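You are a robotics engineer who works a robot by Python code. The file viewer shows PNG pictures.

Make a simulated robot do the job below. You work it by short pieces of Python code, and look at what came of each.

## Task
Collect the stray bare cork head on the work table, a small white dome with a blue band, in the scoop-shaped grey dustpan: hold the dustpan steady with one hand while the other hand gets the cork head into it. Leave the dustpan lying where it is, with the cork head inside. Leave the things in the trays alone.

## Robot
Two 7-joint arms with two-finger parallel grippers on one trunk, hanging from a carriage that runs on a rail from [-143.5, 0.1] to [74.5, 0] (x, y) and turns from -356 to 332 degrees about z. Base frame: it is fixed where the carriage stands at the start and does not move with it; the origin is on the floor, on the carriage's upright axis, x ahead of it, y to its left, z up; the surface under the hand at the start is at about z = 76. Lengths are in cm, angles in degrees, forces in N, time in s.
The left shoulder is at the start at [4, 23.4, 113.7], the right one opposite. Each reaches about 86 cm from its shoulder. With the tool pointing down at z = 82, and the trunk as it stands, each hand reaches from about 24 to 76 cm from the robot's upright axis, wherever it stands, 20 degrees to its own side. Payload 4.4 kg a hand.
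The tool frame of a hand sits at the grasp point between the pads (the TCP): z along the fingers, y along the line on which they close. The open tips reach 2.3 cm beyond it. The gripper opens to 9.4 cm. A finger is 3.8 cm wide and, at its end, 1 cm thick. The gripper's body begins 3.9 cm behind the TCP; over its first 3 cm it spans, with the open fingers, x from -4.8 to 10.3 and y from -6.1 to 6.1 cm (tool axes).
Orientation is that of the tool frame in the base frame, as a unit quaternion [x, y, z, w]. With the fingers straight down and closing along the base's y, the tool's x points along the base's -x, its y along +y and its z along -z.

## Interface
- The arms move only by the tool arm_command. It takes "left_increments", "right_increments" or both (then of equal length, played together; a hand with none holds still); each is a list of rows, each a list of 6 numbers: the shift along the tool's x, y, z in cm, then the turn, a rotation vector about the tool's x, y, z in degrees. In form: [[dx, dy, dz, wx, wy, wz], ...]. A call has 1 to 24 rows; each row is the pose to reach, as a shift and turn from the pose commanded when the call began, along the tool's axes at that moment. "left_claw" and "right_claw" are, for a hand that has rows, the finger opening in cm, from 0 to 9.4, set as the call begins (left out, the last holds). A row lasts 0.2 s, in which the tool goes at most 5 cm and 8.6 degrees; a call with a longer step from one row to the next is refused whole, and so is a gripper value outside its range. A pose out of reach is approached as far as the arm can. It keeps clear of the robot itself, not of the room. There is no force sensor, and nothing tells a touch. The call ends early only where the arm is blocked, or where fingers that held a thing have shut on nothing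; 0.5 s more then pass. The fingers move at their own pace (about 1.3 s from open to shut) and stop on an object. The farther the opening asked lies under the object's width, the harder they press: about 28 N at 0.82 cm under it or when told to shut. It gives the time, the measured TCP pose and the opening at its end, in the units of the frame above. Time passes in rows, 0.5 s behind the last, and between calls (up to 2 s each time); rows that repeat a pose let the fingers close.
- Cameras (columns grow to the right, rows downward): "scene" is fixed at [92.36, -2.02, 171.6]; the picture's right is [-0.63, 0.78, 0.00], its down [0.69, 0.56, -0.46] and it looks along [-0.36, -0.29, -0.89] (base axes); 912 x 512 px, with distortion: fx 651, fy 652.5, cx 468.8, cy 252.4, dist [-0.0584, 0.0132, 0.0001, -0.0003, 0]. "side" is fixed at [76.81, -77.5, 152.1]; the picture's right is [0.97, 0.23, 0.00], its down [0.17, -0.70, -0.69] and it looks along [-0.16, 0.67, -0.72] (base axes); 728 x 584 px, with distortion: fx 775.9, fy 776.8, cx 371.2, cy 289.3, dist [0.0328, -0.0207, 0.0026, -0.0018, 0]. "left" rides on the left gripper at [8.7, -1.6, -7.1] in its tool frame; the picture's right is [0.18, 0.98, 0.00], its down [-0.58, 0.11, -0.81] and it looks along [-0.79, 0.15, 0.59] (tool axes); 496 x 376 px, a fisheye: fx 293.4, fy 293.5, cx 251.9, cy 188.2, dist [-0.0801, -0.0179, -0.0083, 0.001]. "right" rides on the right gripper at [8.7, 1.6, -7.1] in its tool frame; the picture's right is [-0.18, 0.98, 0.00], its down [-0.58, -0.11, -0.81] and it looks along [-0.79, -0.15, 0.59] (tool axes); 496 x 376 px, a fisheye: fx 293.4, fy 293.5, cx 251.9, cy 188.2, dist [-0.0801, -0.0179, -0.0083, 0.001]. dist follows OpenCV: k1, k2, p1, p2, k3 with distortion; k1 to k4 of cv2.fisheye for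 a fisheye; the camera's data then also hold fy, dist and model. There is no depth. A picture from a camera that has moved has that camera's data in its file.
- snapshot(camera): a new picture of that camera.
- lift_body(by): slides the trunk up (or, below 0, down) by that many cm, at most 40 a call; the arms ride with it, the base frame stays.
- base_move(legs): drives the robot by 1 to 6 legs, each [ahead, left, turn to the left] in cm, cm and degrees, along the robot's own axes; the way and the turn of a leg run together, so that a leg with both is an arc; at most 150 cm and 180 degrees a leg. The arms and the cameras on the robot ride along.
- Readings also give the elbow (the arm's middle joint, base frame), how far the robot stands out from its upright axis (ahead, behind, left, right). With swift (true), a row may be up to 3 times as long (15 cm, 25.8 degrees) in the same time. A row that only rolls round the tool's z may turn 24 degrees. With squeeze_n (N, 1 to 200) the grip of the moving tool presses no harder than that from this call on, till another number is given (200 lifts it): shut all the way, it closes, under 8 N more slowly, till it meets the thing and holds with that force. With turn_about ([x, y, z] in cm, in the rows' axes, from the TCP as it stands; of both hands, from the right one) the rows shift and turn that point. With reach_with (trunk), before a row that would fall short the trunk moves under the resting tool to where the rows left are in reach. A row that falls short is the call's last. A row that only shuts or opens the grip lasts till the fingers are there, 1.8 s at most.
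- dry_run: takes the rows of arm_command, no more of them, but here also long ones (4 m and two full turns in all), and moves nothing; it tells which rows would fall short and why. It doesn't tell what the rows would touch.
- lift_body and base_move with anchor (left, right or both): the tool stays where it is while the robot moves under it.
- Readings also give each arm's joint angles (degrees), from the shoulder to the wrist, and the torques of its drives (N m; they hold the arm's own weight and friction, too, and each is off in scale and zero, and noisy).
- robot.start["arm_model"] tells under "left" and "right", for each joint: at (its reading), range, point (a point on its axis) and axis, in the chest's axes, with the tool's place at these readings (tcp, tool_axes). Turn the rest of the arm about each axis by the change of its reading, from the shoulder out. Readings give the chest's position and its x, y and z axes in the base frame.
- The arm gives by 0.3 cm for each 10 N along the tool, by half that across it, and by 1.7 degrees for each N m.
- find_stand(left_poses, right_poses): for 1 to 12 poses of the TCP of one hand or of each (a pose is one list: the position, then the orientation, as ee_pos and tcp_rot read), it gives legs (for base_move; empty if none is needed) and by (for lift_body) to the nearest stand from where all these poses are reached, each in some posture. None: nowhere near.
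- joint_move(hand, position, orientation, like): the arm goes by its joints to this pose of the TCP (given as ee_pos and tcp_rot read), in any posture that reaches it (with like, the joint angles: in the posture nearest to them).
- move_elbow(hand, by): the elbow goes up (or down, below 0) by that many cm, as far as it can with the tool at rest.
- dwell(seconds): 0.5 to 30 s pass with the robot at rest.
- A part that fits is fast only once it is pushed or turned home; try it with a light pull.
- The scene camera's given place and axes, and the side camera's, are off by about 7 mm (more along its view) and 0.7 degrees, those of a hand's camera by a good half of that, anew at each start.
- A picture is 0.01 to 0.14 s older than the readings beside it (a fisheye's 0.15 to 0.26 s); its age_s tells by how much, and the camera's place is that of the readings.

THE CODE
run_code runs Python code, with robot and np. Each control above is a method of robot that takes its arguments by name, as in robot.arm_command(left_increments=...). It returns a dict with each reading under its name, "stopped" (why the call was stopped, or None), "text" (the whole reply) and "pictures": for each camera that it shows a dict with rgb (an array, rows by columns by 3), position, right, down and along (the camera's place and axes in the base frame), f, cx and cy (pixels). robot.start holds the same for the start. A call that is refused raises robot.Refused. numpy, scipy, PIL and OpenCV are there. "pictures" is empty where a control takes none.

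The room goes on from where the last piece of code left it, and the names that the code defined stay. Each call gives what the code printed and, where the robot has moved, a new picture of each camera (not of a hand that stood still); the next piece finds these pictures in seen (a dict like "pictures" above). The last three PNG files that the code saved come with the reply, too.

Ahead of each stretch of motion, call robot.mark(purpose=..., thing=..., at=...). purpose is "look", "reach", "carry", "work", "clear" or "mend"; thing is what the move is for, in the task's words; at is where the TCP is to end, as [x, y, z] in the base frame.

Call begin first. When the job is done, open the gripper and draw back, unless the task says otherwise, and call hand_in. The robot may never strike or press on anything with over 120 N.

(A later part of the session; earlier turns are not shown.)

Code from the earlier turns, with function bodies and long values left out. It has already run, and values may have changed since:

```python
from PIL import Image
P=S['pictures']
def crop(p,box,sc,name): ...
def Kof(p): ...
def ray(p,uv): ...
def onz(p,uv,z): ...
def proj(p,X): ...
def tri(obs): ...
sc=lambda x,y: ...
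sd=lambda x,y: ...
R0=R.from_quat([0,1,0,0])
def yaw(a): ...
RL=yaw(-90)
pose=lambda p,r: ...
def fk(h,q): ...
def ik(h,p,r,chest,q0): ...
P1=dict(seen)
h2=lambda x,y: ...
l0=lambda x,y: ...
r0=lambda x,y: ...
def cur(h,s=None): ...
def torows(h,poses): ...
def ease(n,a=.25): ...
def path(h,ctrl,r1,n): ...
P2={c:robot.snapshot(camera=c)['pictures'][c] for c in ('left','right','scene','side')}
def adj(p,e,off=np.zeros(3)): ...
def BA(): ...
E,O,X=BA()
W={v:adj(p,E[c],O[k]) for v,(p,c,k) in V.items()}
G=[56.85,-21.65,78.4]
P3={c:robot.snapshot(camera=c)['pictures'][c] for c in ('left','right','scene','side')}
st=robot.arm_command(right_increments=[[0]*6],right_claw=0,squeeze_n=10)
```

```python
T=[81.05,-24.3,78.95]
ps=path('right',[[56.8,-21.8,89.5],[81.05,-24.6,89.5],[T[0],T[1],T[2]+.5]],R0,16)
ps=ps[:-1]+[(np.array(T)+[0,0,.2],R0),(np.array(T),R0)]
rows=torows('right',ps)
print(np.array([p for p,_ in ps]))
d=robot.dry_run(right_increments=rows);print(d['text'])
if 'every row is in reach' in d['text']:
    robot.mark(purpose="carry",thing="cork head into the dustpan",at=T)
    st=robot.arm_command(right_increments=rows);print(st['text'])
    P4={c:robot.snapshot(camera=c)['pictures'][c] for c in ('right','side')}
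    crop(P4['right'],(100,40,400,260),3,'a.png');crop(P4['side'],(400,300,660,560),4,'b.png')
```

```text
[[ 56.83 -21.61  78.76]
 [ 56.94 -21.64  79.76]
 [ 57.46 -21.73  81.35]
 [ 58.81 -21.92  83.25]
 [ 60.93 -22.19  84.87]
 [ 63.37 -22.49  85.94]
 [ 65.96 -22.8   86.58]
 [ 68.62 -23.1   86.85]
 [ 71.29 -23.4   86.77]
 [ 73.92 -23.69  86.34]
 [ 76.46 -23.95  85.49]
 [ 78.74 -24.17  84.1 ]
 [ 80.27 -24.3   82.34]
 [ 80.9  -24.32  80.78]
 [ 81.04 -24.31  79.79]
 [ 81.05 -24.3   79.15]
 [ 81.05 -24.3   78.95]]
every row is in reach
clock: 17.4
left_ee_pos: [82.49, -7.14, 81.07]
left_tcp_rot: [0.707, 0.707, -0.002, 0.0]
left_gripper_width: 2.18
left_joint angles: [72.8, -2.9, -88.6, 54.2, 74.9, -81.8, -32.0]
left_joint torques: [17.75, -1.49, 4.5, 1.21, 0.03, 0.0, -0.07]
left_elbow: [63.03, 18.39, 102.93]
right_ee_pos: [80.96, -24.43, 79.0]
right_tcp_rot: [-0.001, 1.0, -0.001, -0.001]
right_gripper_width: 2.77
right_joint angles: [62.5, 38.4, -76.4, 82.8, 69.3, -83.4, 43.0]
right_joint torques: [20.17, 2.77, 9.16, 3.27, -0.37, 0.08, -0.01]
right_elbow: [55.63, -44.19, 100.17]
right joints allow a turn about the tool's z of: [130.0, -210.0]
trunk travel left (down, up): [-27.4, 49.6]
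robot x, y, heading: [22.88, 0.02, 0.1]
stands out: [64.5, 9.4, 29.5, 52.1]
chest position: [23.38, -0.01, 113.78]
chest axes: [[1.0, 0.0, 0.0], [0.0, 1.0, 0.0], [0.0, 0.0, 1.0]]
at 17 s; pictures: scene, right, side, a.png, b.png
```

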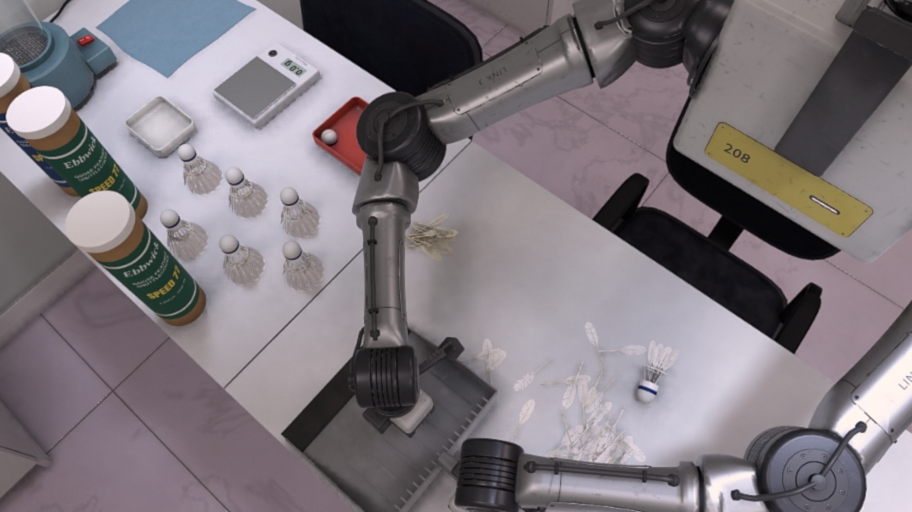

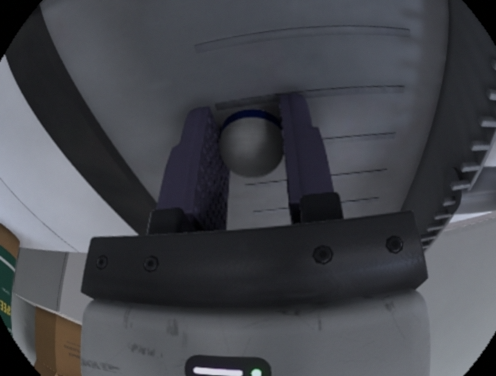

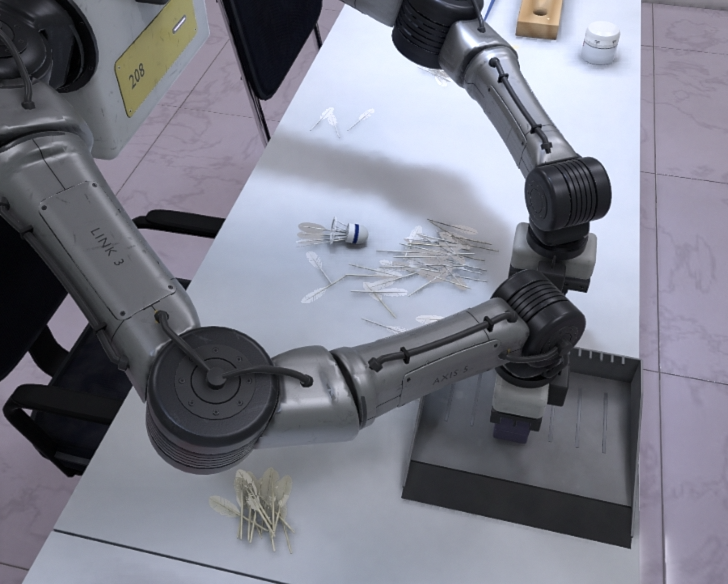

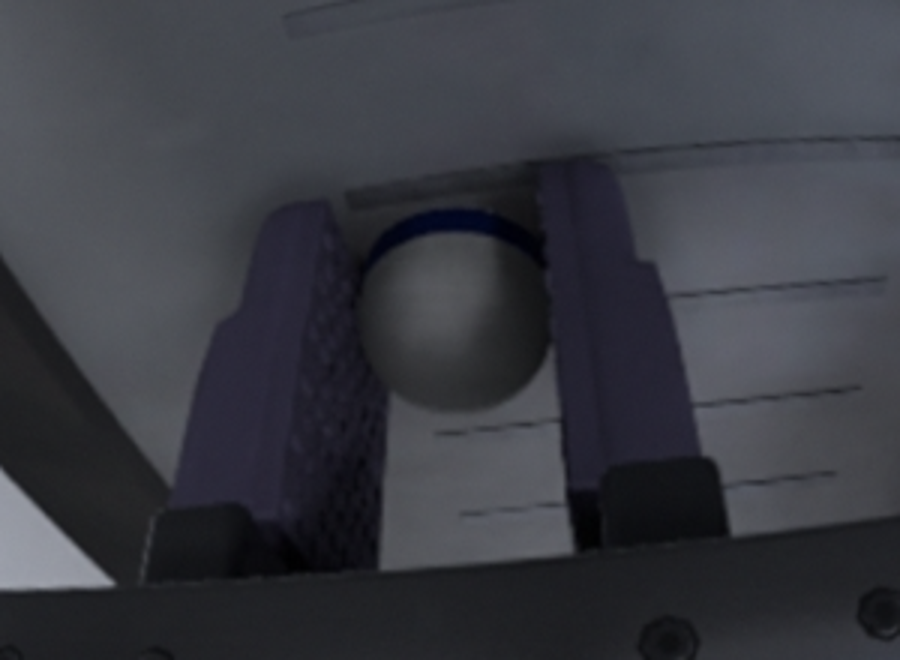

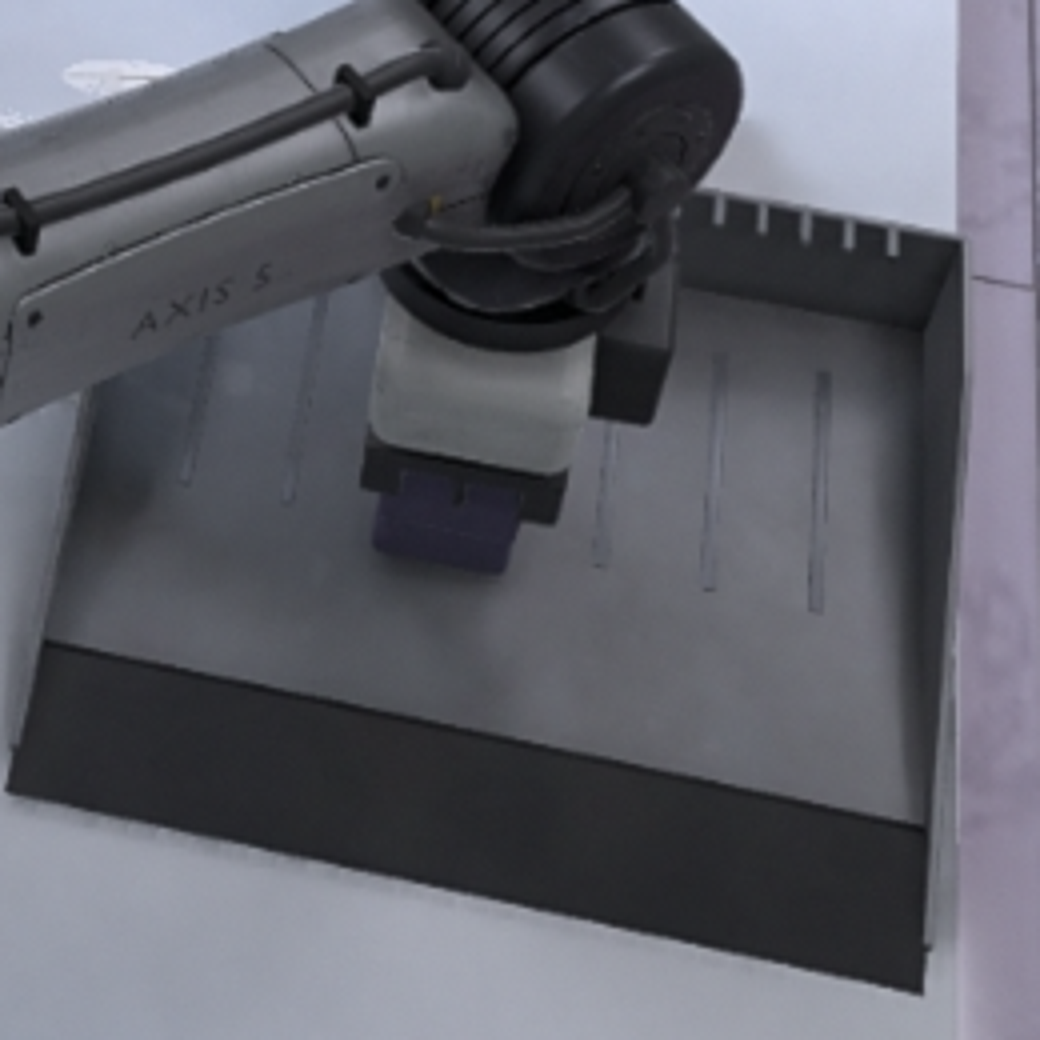

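```python
p4=adj(P4['right'],E['right'],O[2]);a3=lambda x,y:(100+(x+.5)/3-.5,40+(y+.5)/3-.5)
for a,b in [((286,27),(576,587)),((348,201),(653,603)),((435,437),(810,635)),((460,517),(890,652))]:
    print(tri([(p4,a3(*a)),(W['sd'],sd(*b))]),onz(p4,a3(*a),76.2))
p3=adj(P3['right'],E['right'],O[2])
print('cork',tri([(p3,(252,142.5)),(W['R2'],h2(485,104))]))
print('near base rim',tri([(p3,(249.5,108)),(W['R2'],(240,30))]))
```

```text
(array([ 76.68, -25.59,  76.14]), [0.05, 0.05]) [ 76.7  -25.56  76.2 ]
(array([ 79.65, -25.58,  76.11]), [0.06, 0.06]) [ 79.65 -25.53  76.2 ]
(array([ 85.6 , -25.53,  75.97]), [0.03, 0.03]) [ 85.34 -25.45  76.2 ]
(array([ 88.57, -25.59,  75.97]), [0.02, 0.02]) [ 88.24 -25.51  76.2 ]
cork (array([ 57.04, -21.6 ,  76.2 ]), [0.02, 0.02])
near base rim (array([ 55.76, -21.49,  75.33]), [0.0, 0.0])
at 17 s; pictures: none, as the robot has not moved
```

```python
robot.mark(purpose="clear",thing="cork head in the dustpan",at=[72,-30,96])
st=robot.arm_command(right_increments=[[0]*6],right_claw=6.0)
print(st['stopped'],st['right_gripper_width'])
if st['right_gripper_width']>4.5:
    st=robot.arm_command(right_increments=torows('right',path('right',[[81,-24.4,88],[80,-25,93],[72,-30,96]],R0,9)))
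print(st['text'])
P5={c:robot.snapshot(camera=c)['pictures'][c] for c in ('right','side','scene')}
```

```text
None 6.0
clock: 20.9
left_ee_pos: [82.49, -7.13, 81.07]
left_tcp_rot: [0.706, 0.708, -0.003, -0.001]
left_gripper_width: 2.18
left_joint angles: [72.8, -2.9, -88.5, 54.3, 75.0, -81.9, -31.9]
left_joint torques: [17.95, -1.79, 4.6, 1.84, -0.03, 0.06, 0.03]
left_elbow: [62.85, 18.58, 102.81]
right_ee_pos: [71.97, -29.97, 95.97]
right_tcp_rot: [-0.001, 1.0, 0.0, 0.002]
right_gripper_width: 6.0
right_joint angles: [72.8, 57.2, -70.3, 110.9, 83.1, -97.9, 51.5]
right_joint torques: [16.66, 2.32, 9.91, 1.42, -0.19, -0.08, -0.06]
right_elbow: [49.16, -53.2, 108.13]
right joints allow a turn about the tool's z of: [120.0, -220.0]
trunk travel left (down, up): [-27.4, 49.6]
robot x, y, heading: [22.88, 0.02, 0.1]
stands out: [64.5, 9.4, 29.5, 61.1]
chest position: [23.33, 0.11, 113.52]
chest axes: [[1.0, 0.0001, 0.0], [-0.0001, 1.0, 0.0], [0.0, 0.0, 1.0]]
at 21 s; pictures: scene, right, side
```

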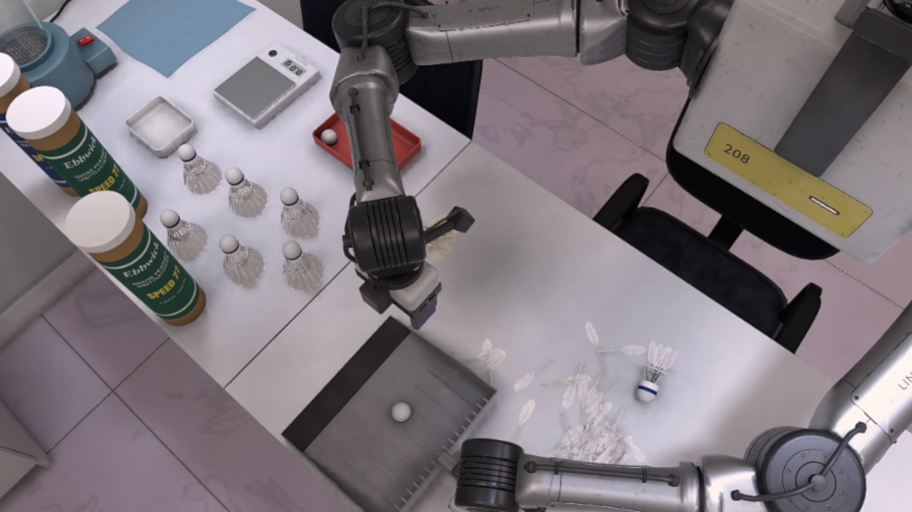

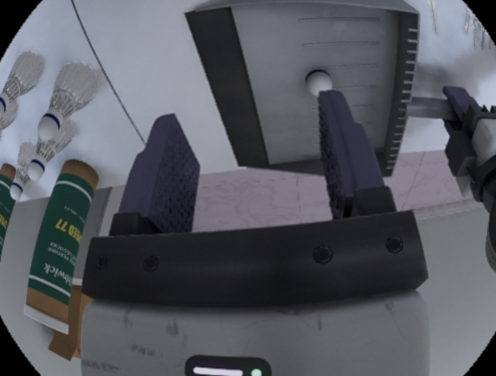

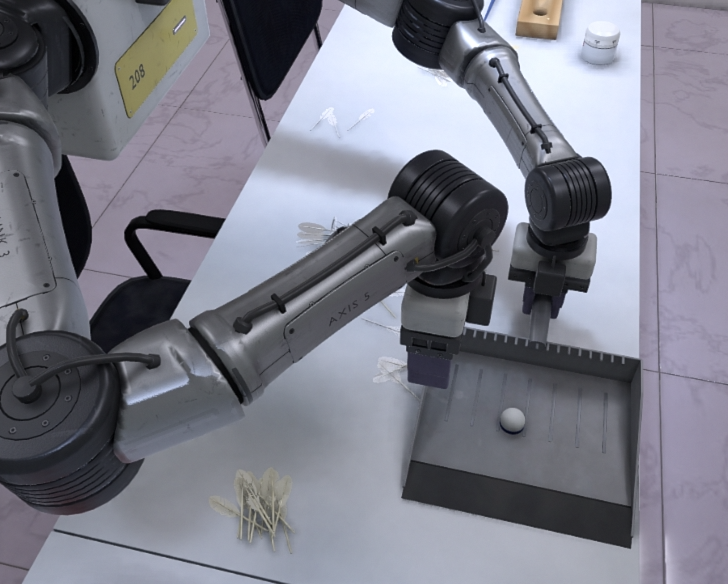

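```python
robot.mark(purpose="clear",thing="dustpan handle",at=[75,0,97])
st=robot.arm_command(left_increments=[[0]*6],left_claw=6.5)
print(st['stopped'],st['left_gripper_width'])
if st['left_gripper_width']>4.5:
    st=robot.arm_command(left_increments=torows('left',path('left',[[82.5,-7.1,89],[82,-6,94],[75,0,97]],RL,9)))
print(st['text'])
P6={c:robot.snapshot(camera=c)['pictures'][c] for c in ('right','side','scene')}
a=np.hstack([P['side']['rgb'][240:570,290:670],P6['side']['rgb'][240:570,290:670]])
Image.fromarray(a).resize((1520,660),Image.BICUBIC).save('a.png')
print(tri([(W['sc'],(401,411.5)),(W['sd'],(512.5,420))]))
```

```text
None 6.46
clock: 24.4
left_ee_pos: [75.11, -0.15, 97.1]
left_tcp_rot: [0.709, 0.705, 0.003, 0.0]
left_gripper_width: 6.46
left_joint angles: [83.8, 15.5, -82.4, 92.2, 84.0, -96.3, -14.3]
left_joint torques: [16.63, 0.31, 6.04, 0.48, 0.04, -0.06, 0.01]
left_elbow: [64.21, 30.21, 110.02]
right_ee_pos: [71.99, -29.98, 95.98]
right_tcp_rot: [0.0, 1.0, 0.0, 0.002]
right_gripper_width: 6.0
right_joint angles: [72.8, 57.2, -70.3, 110.8, 83.1, -97.9, 51.5]
right_joint torques: [16.81, 2.37, 9.95, 1.43, -0.35, 0.02, -0.06]
right_elbow: [49.52, -53.2, 107.96]
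left joints allow a turn about the tool's z of: [150.0, -190.0]
trunk travel left (down, up): [-27.4, 49.6]
robot x, y, heading: [22.88, 0.02, 0.1]
stands out: [56.5, 9.4, 37.1, 61.1]
chest position: [23.34, 0.11, 113.56]
chest axes: [[1.0, 0.0, 0.0], [0.0, 1.0, 0.0], [0.0, 0.0, 1.0]]
(array([ 81.11, -24.43,  77.05]), [0.01, 0.01])
at 24 s; pictures: scene, left, side, a.png
```

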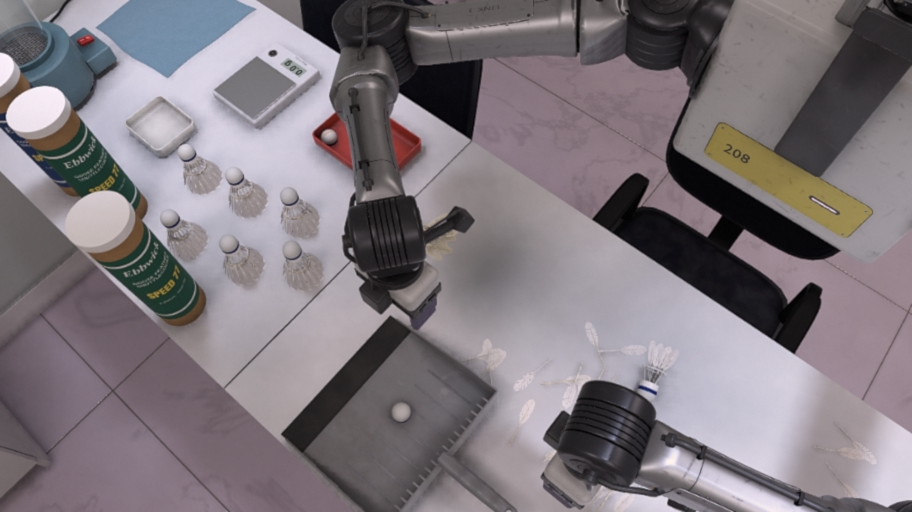

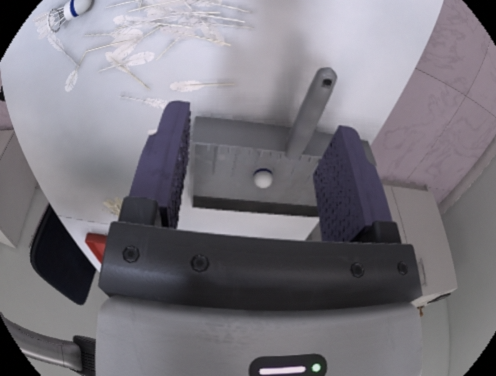

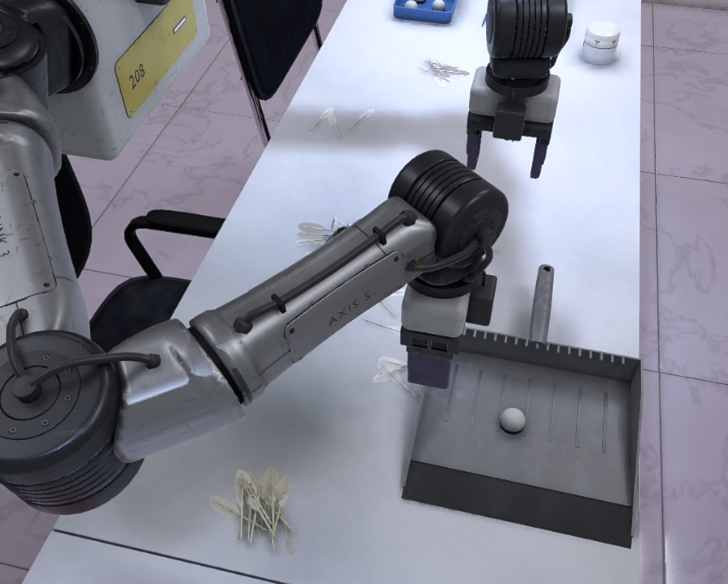

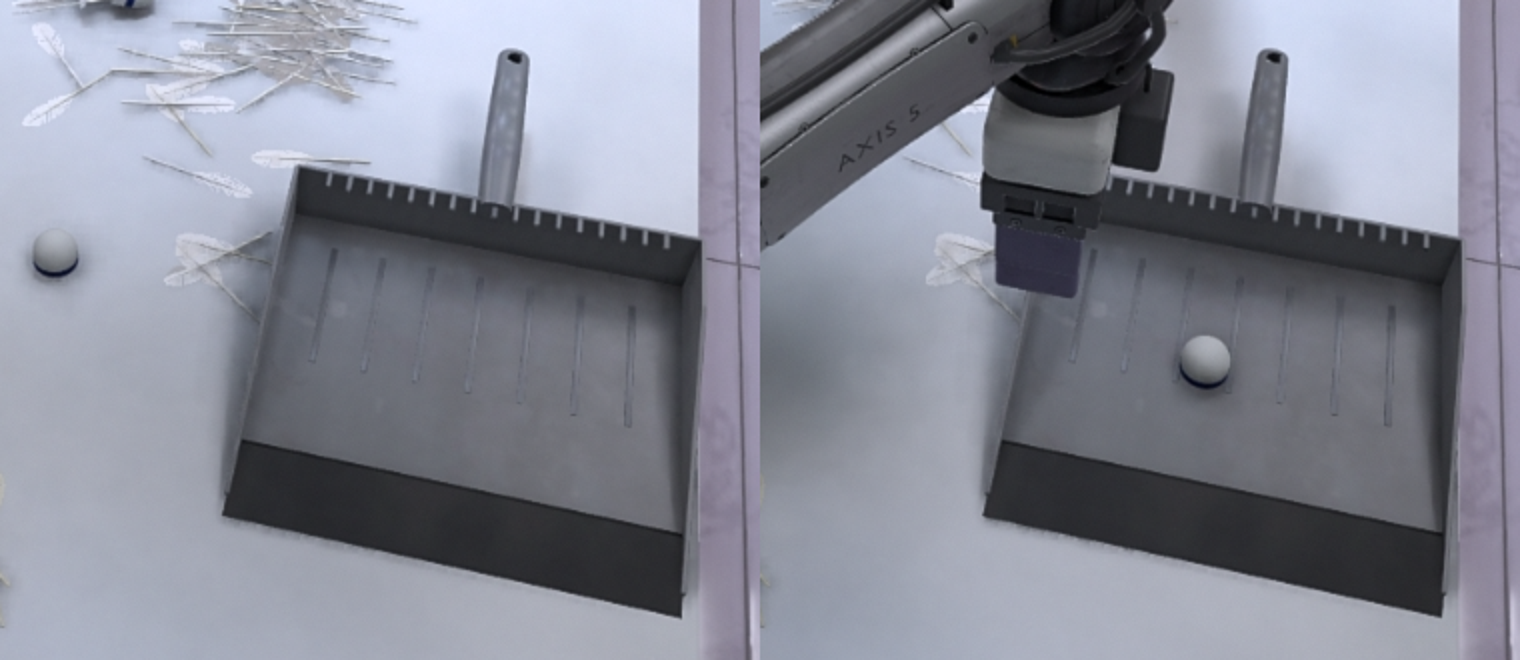

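Request:
hand_in()

```text
Handed in.
```

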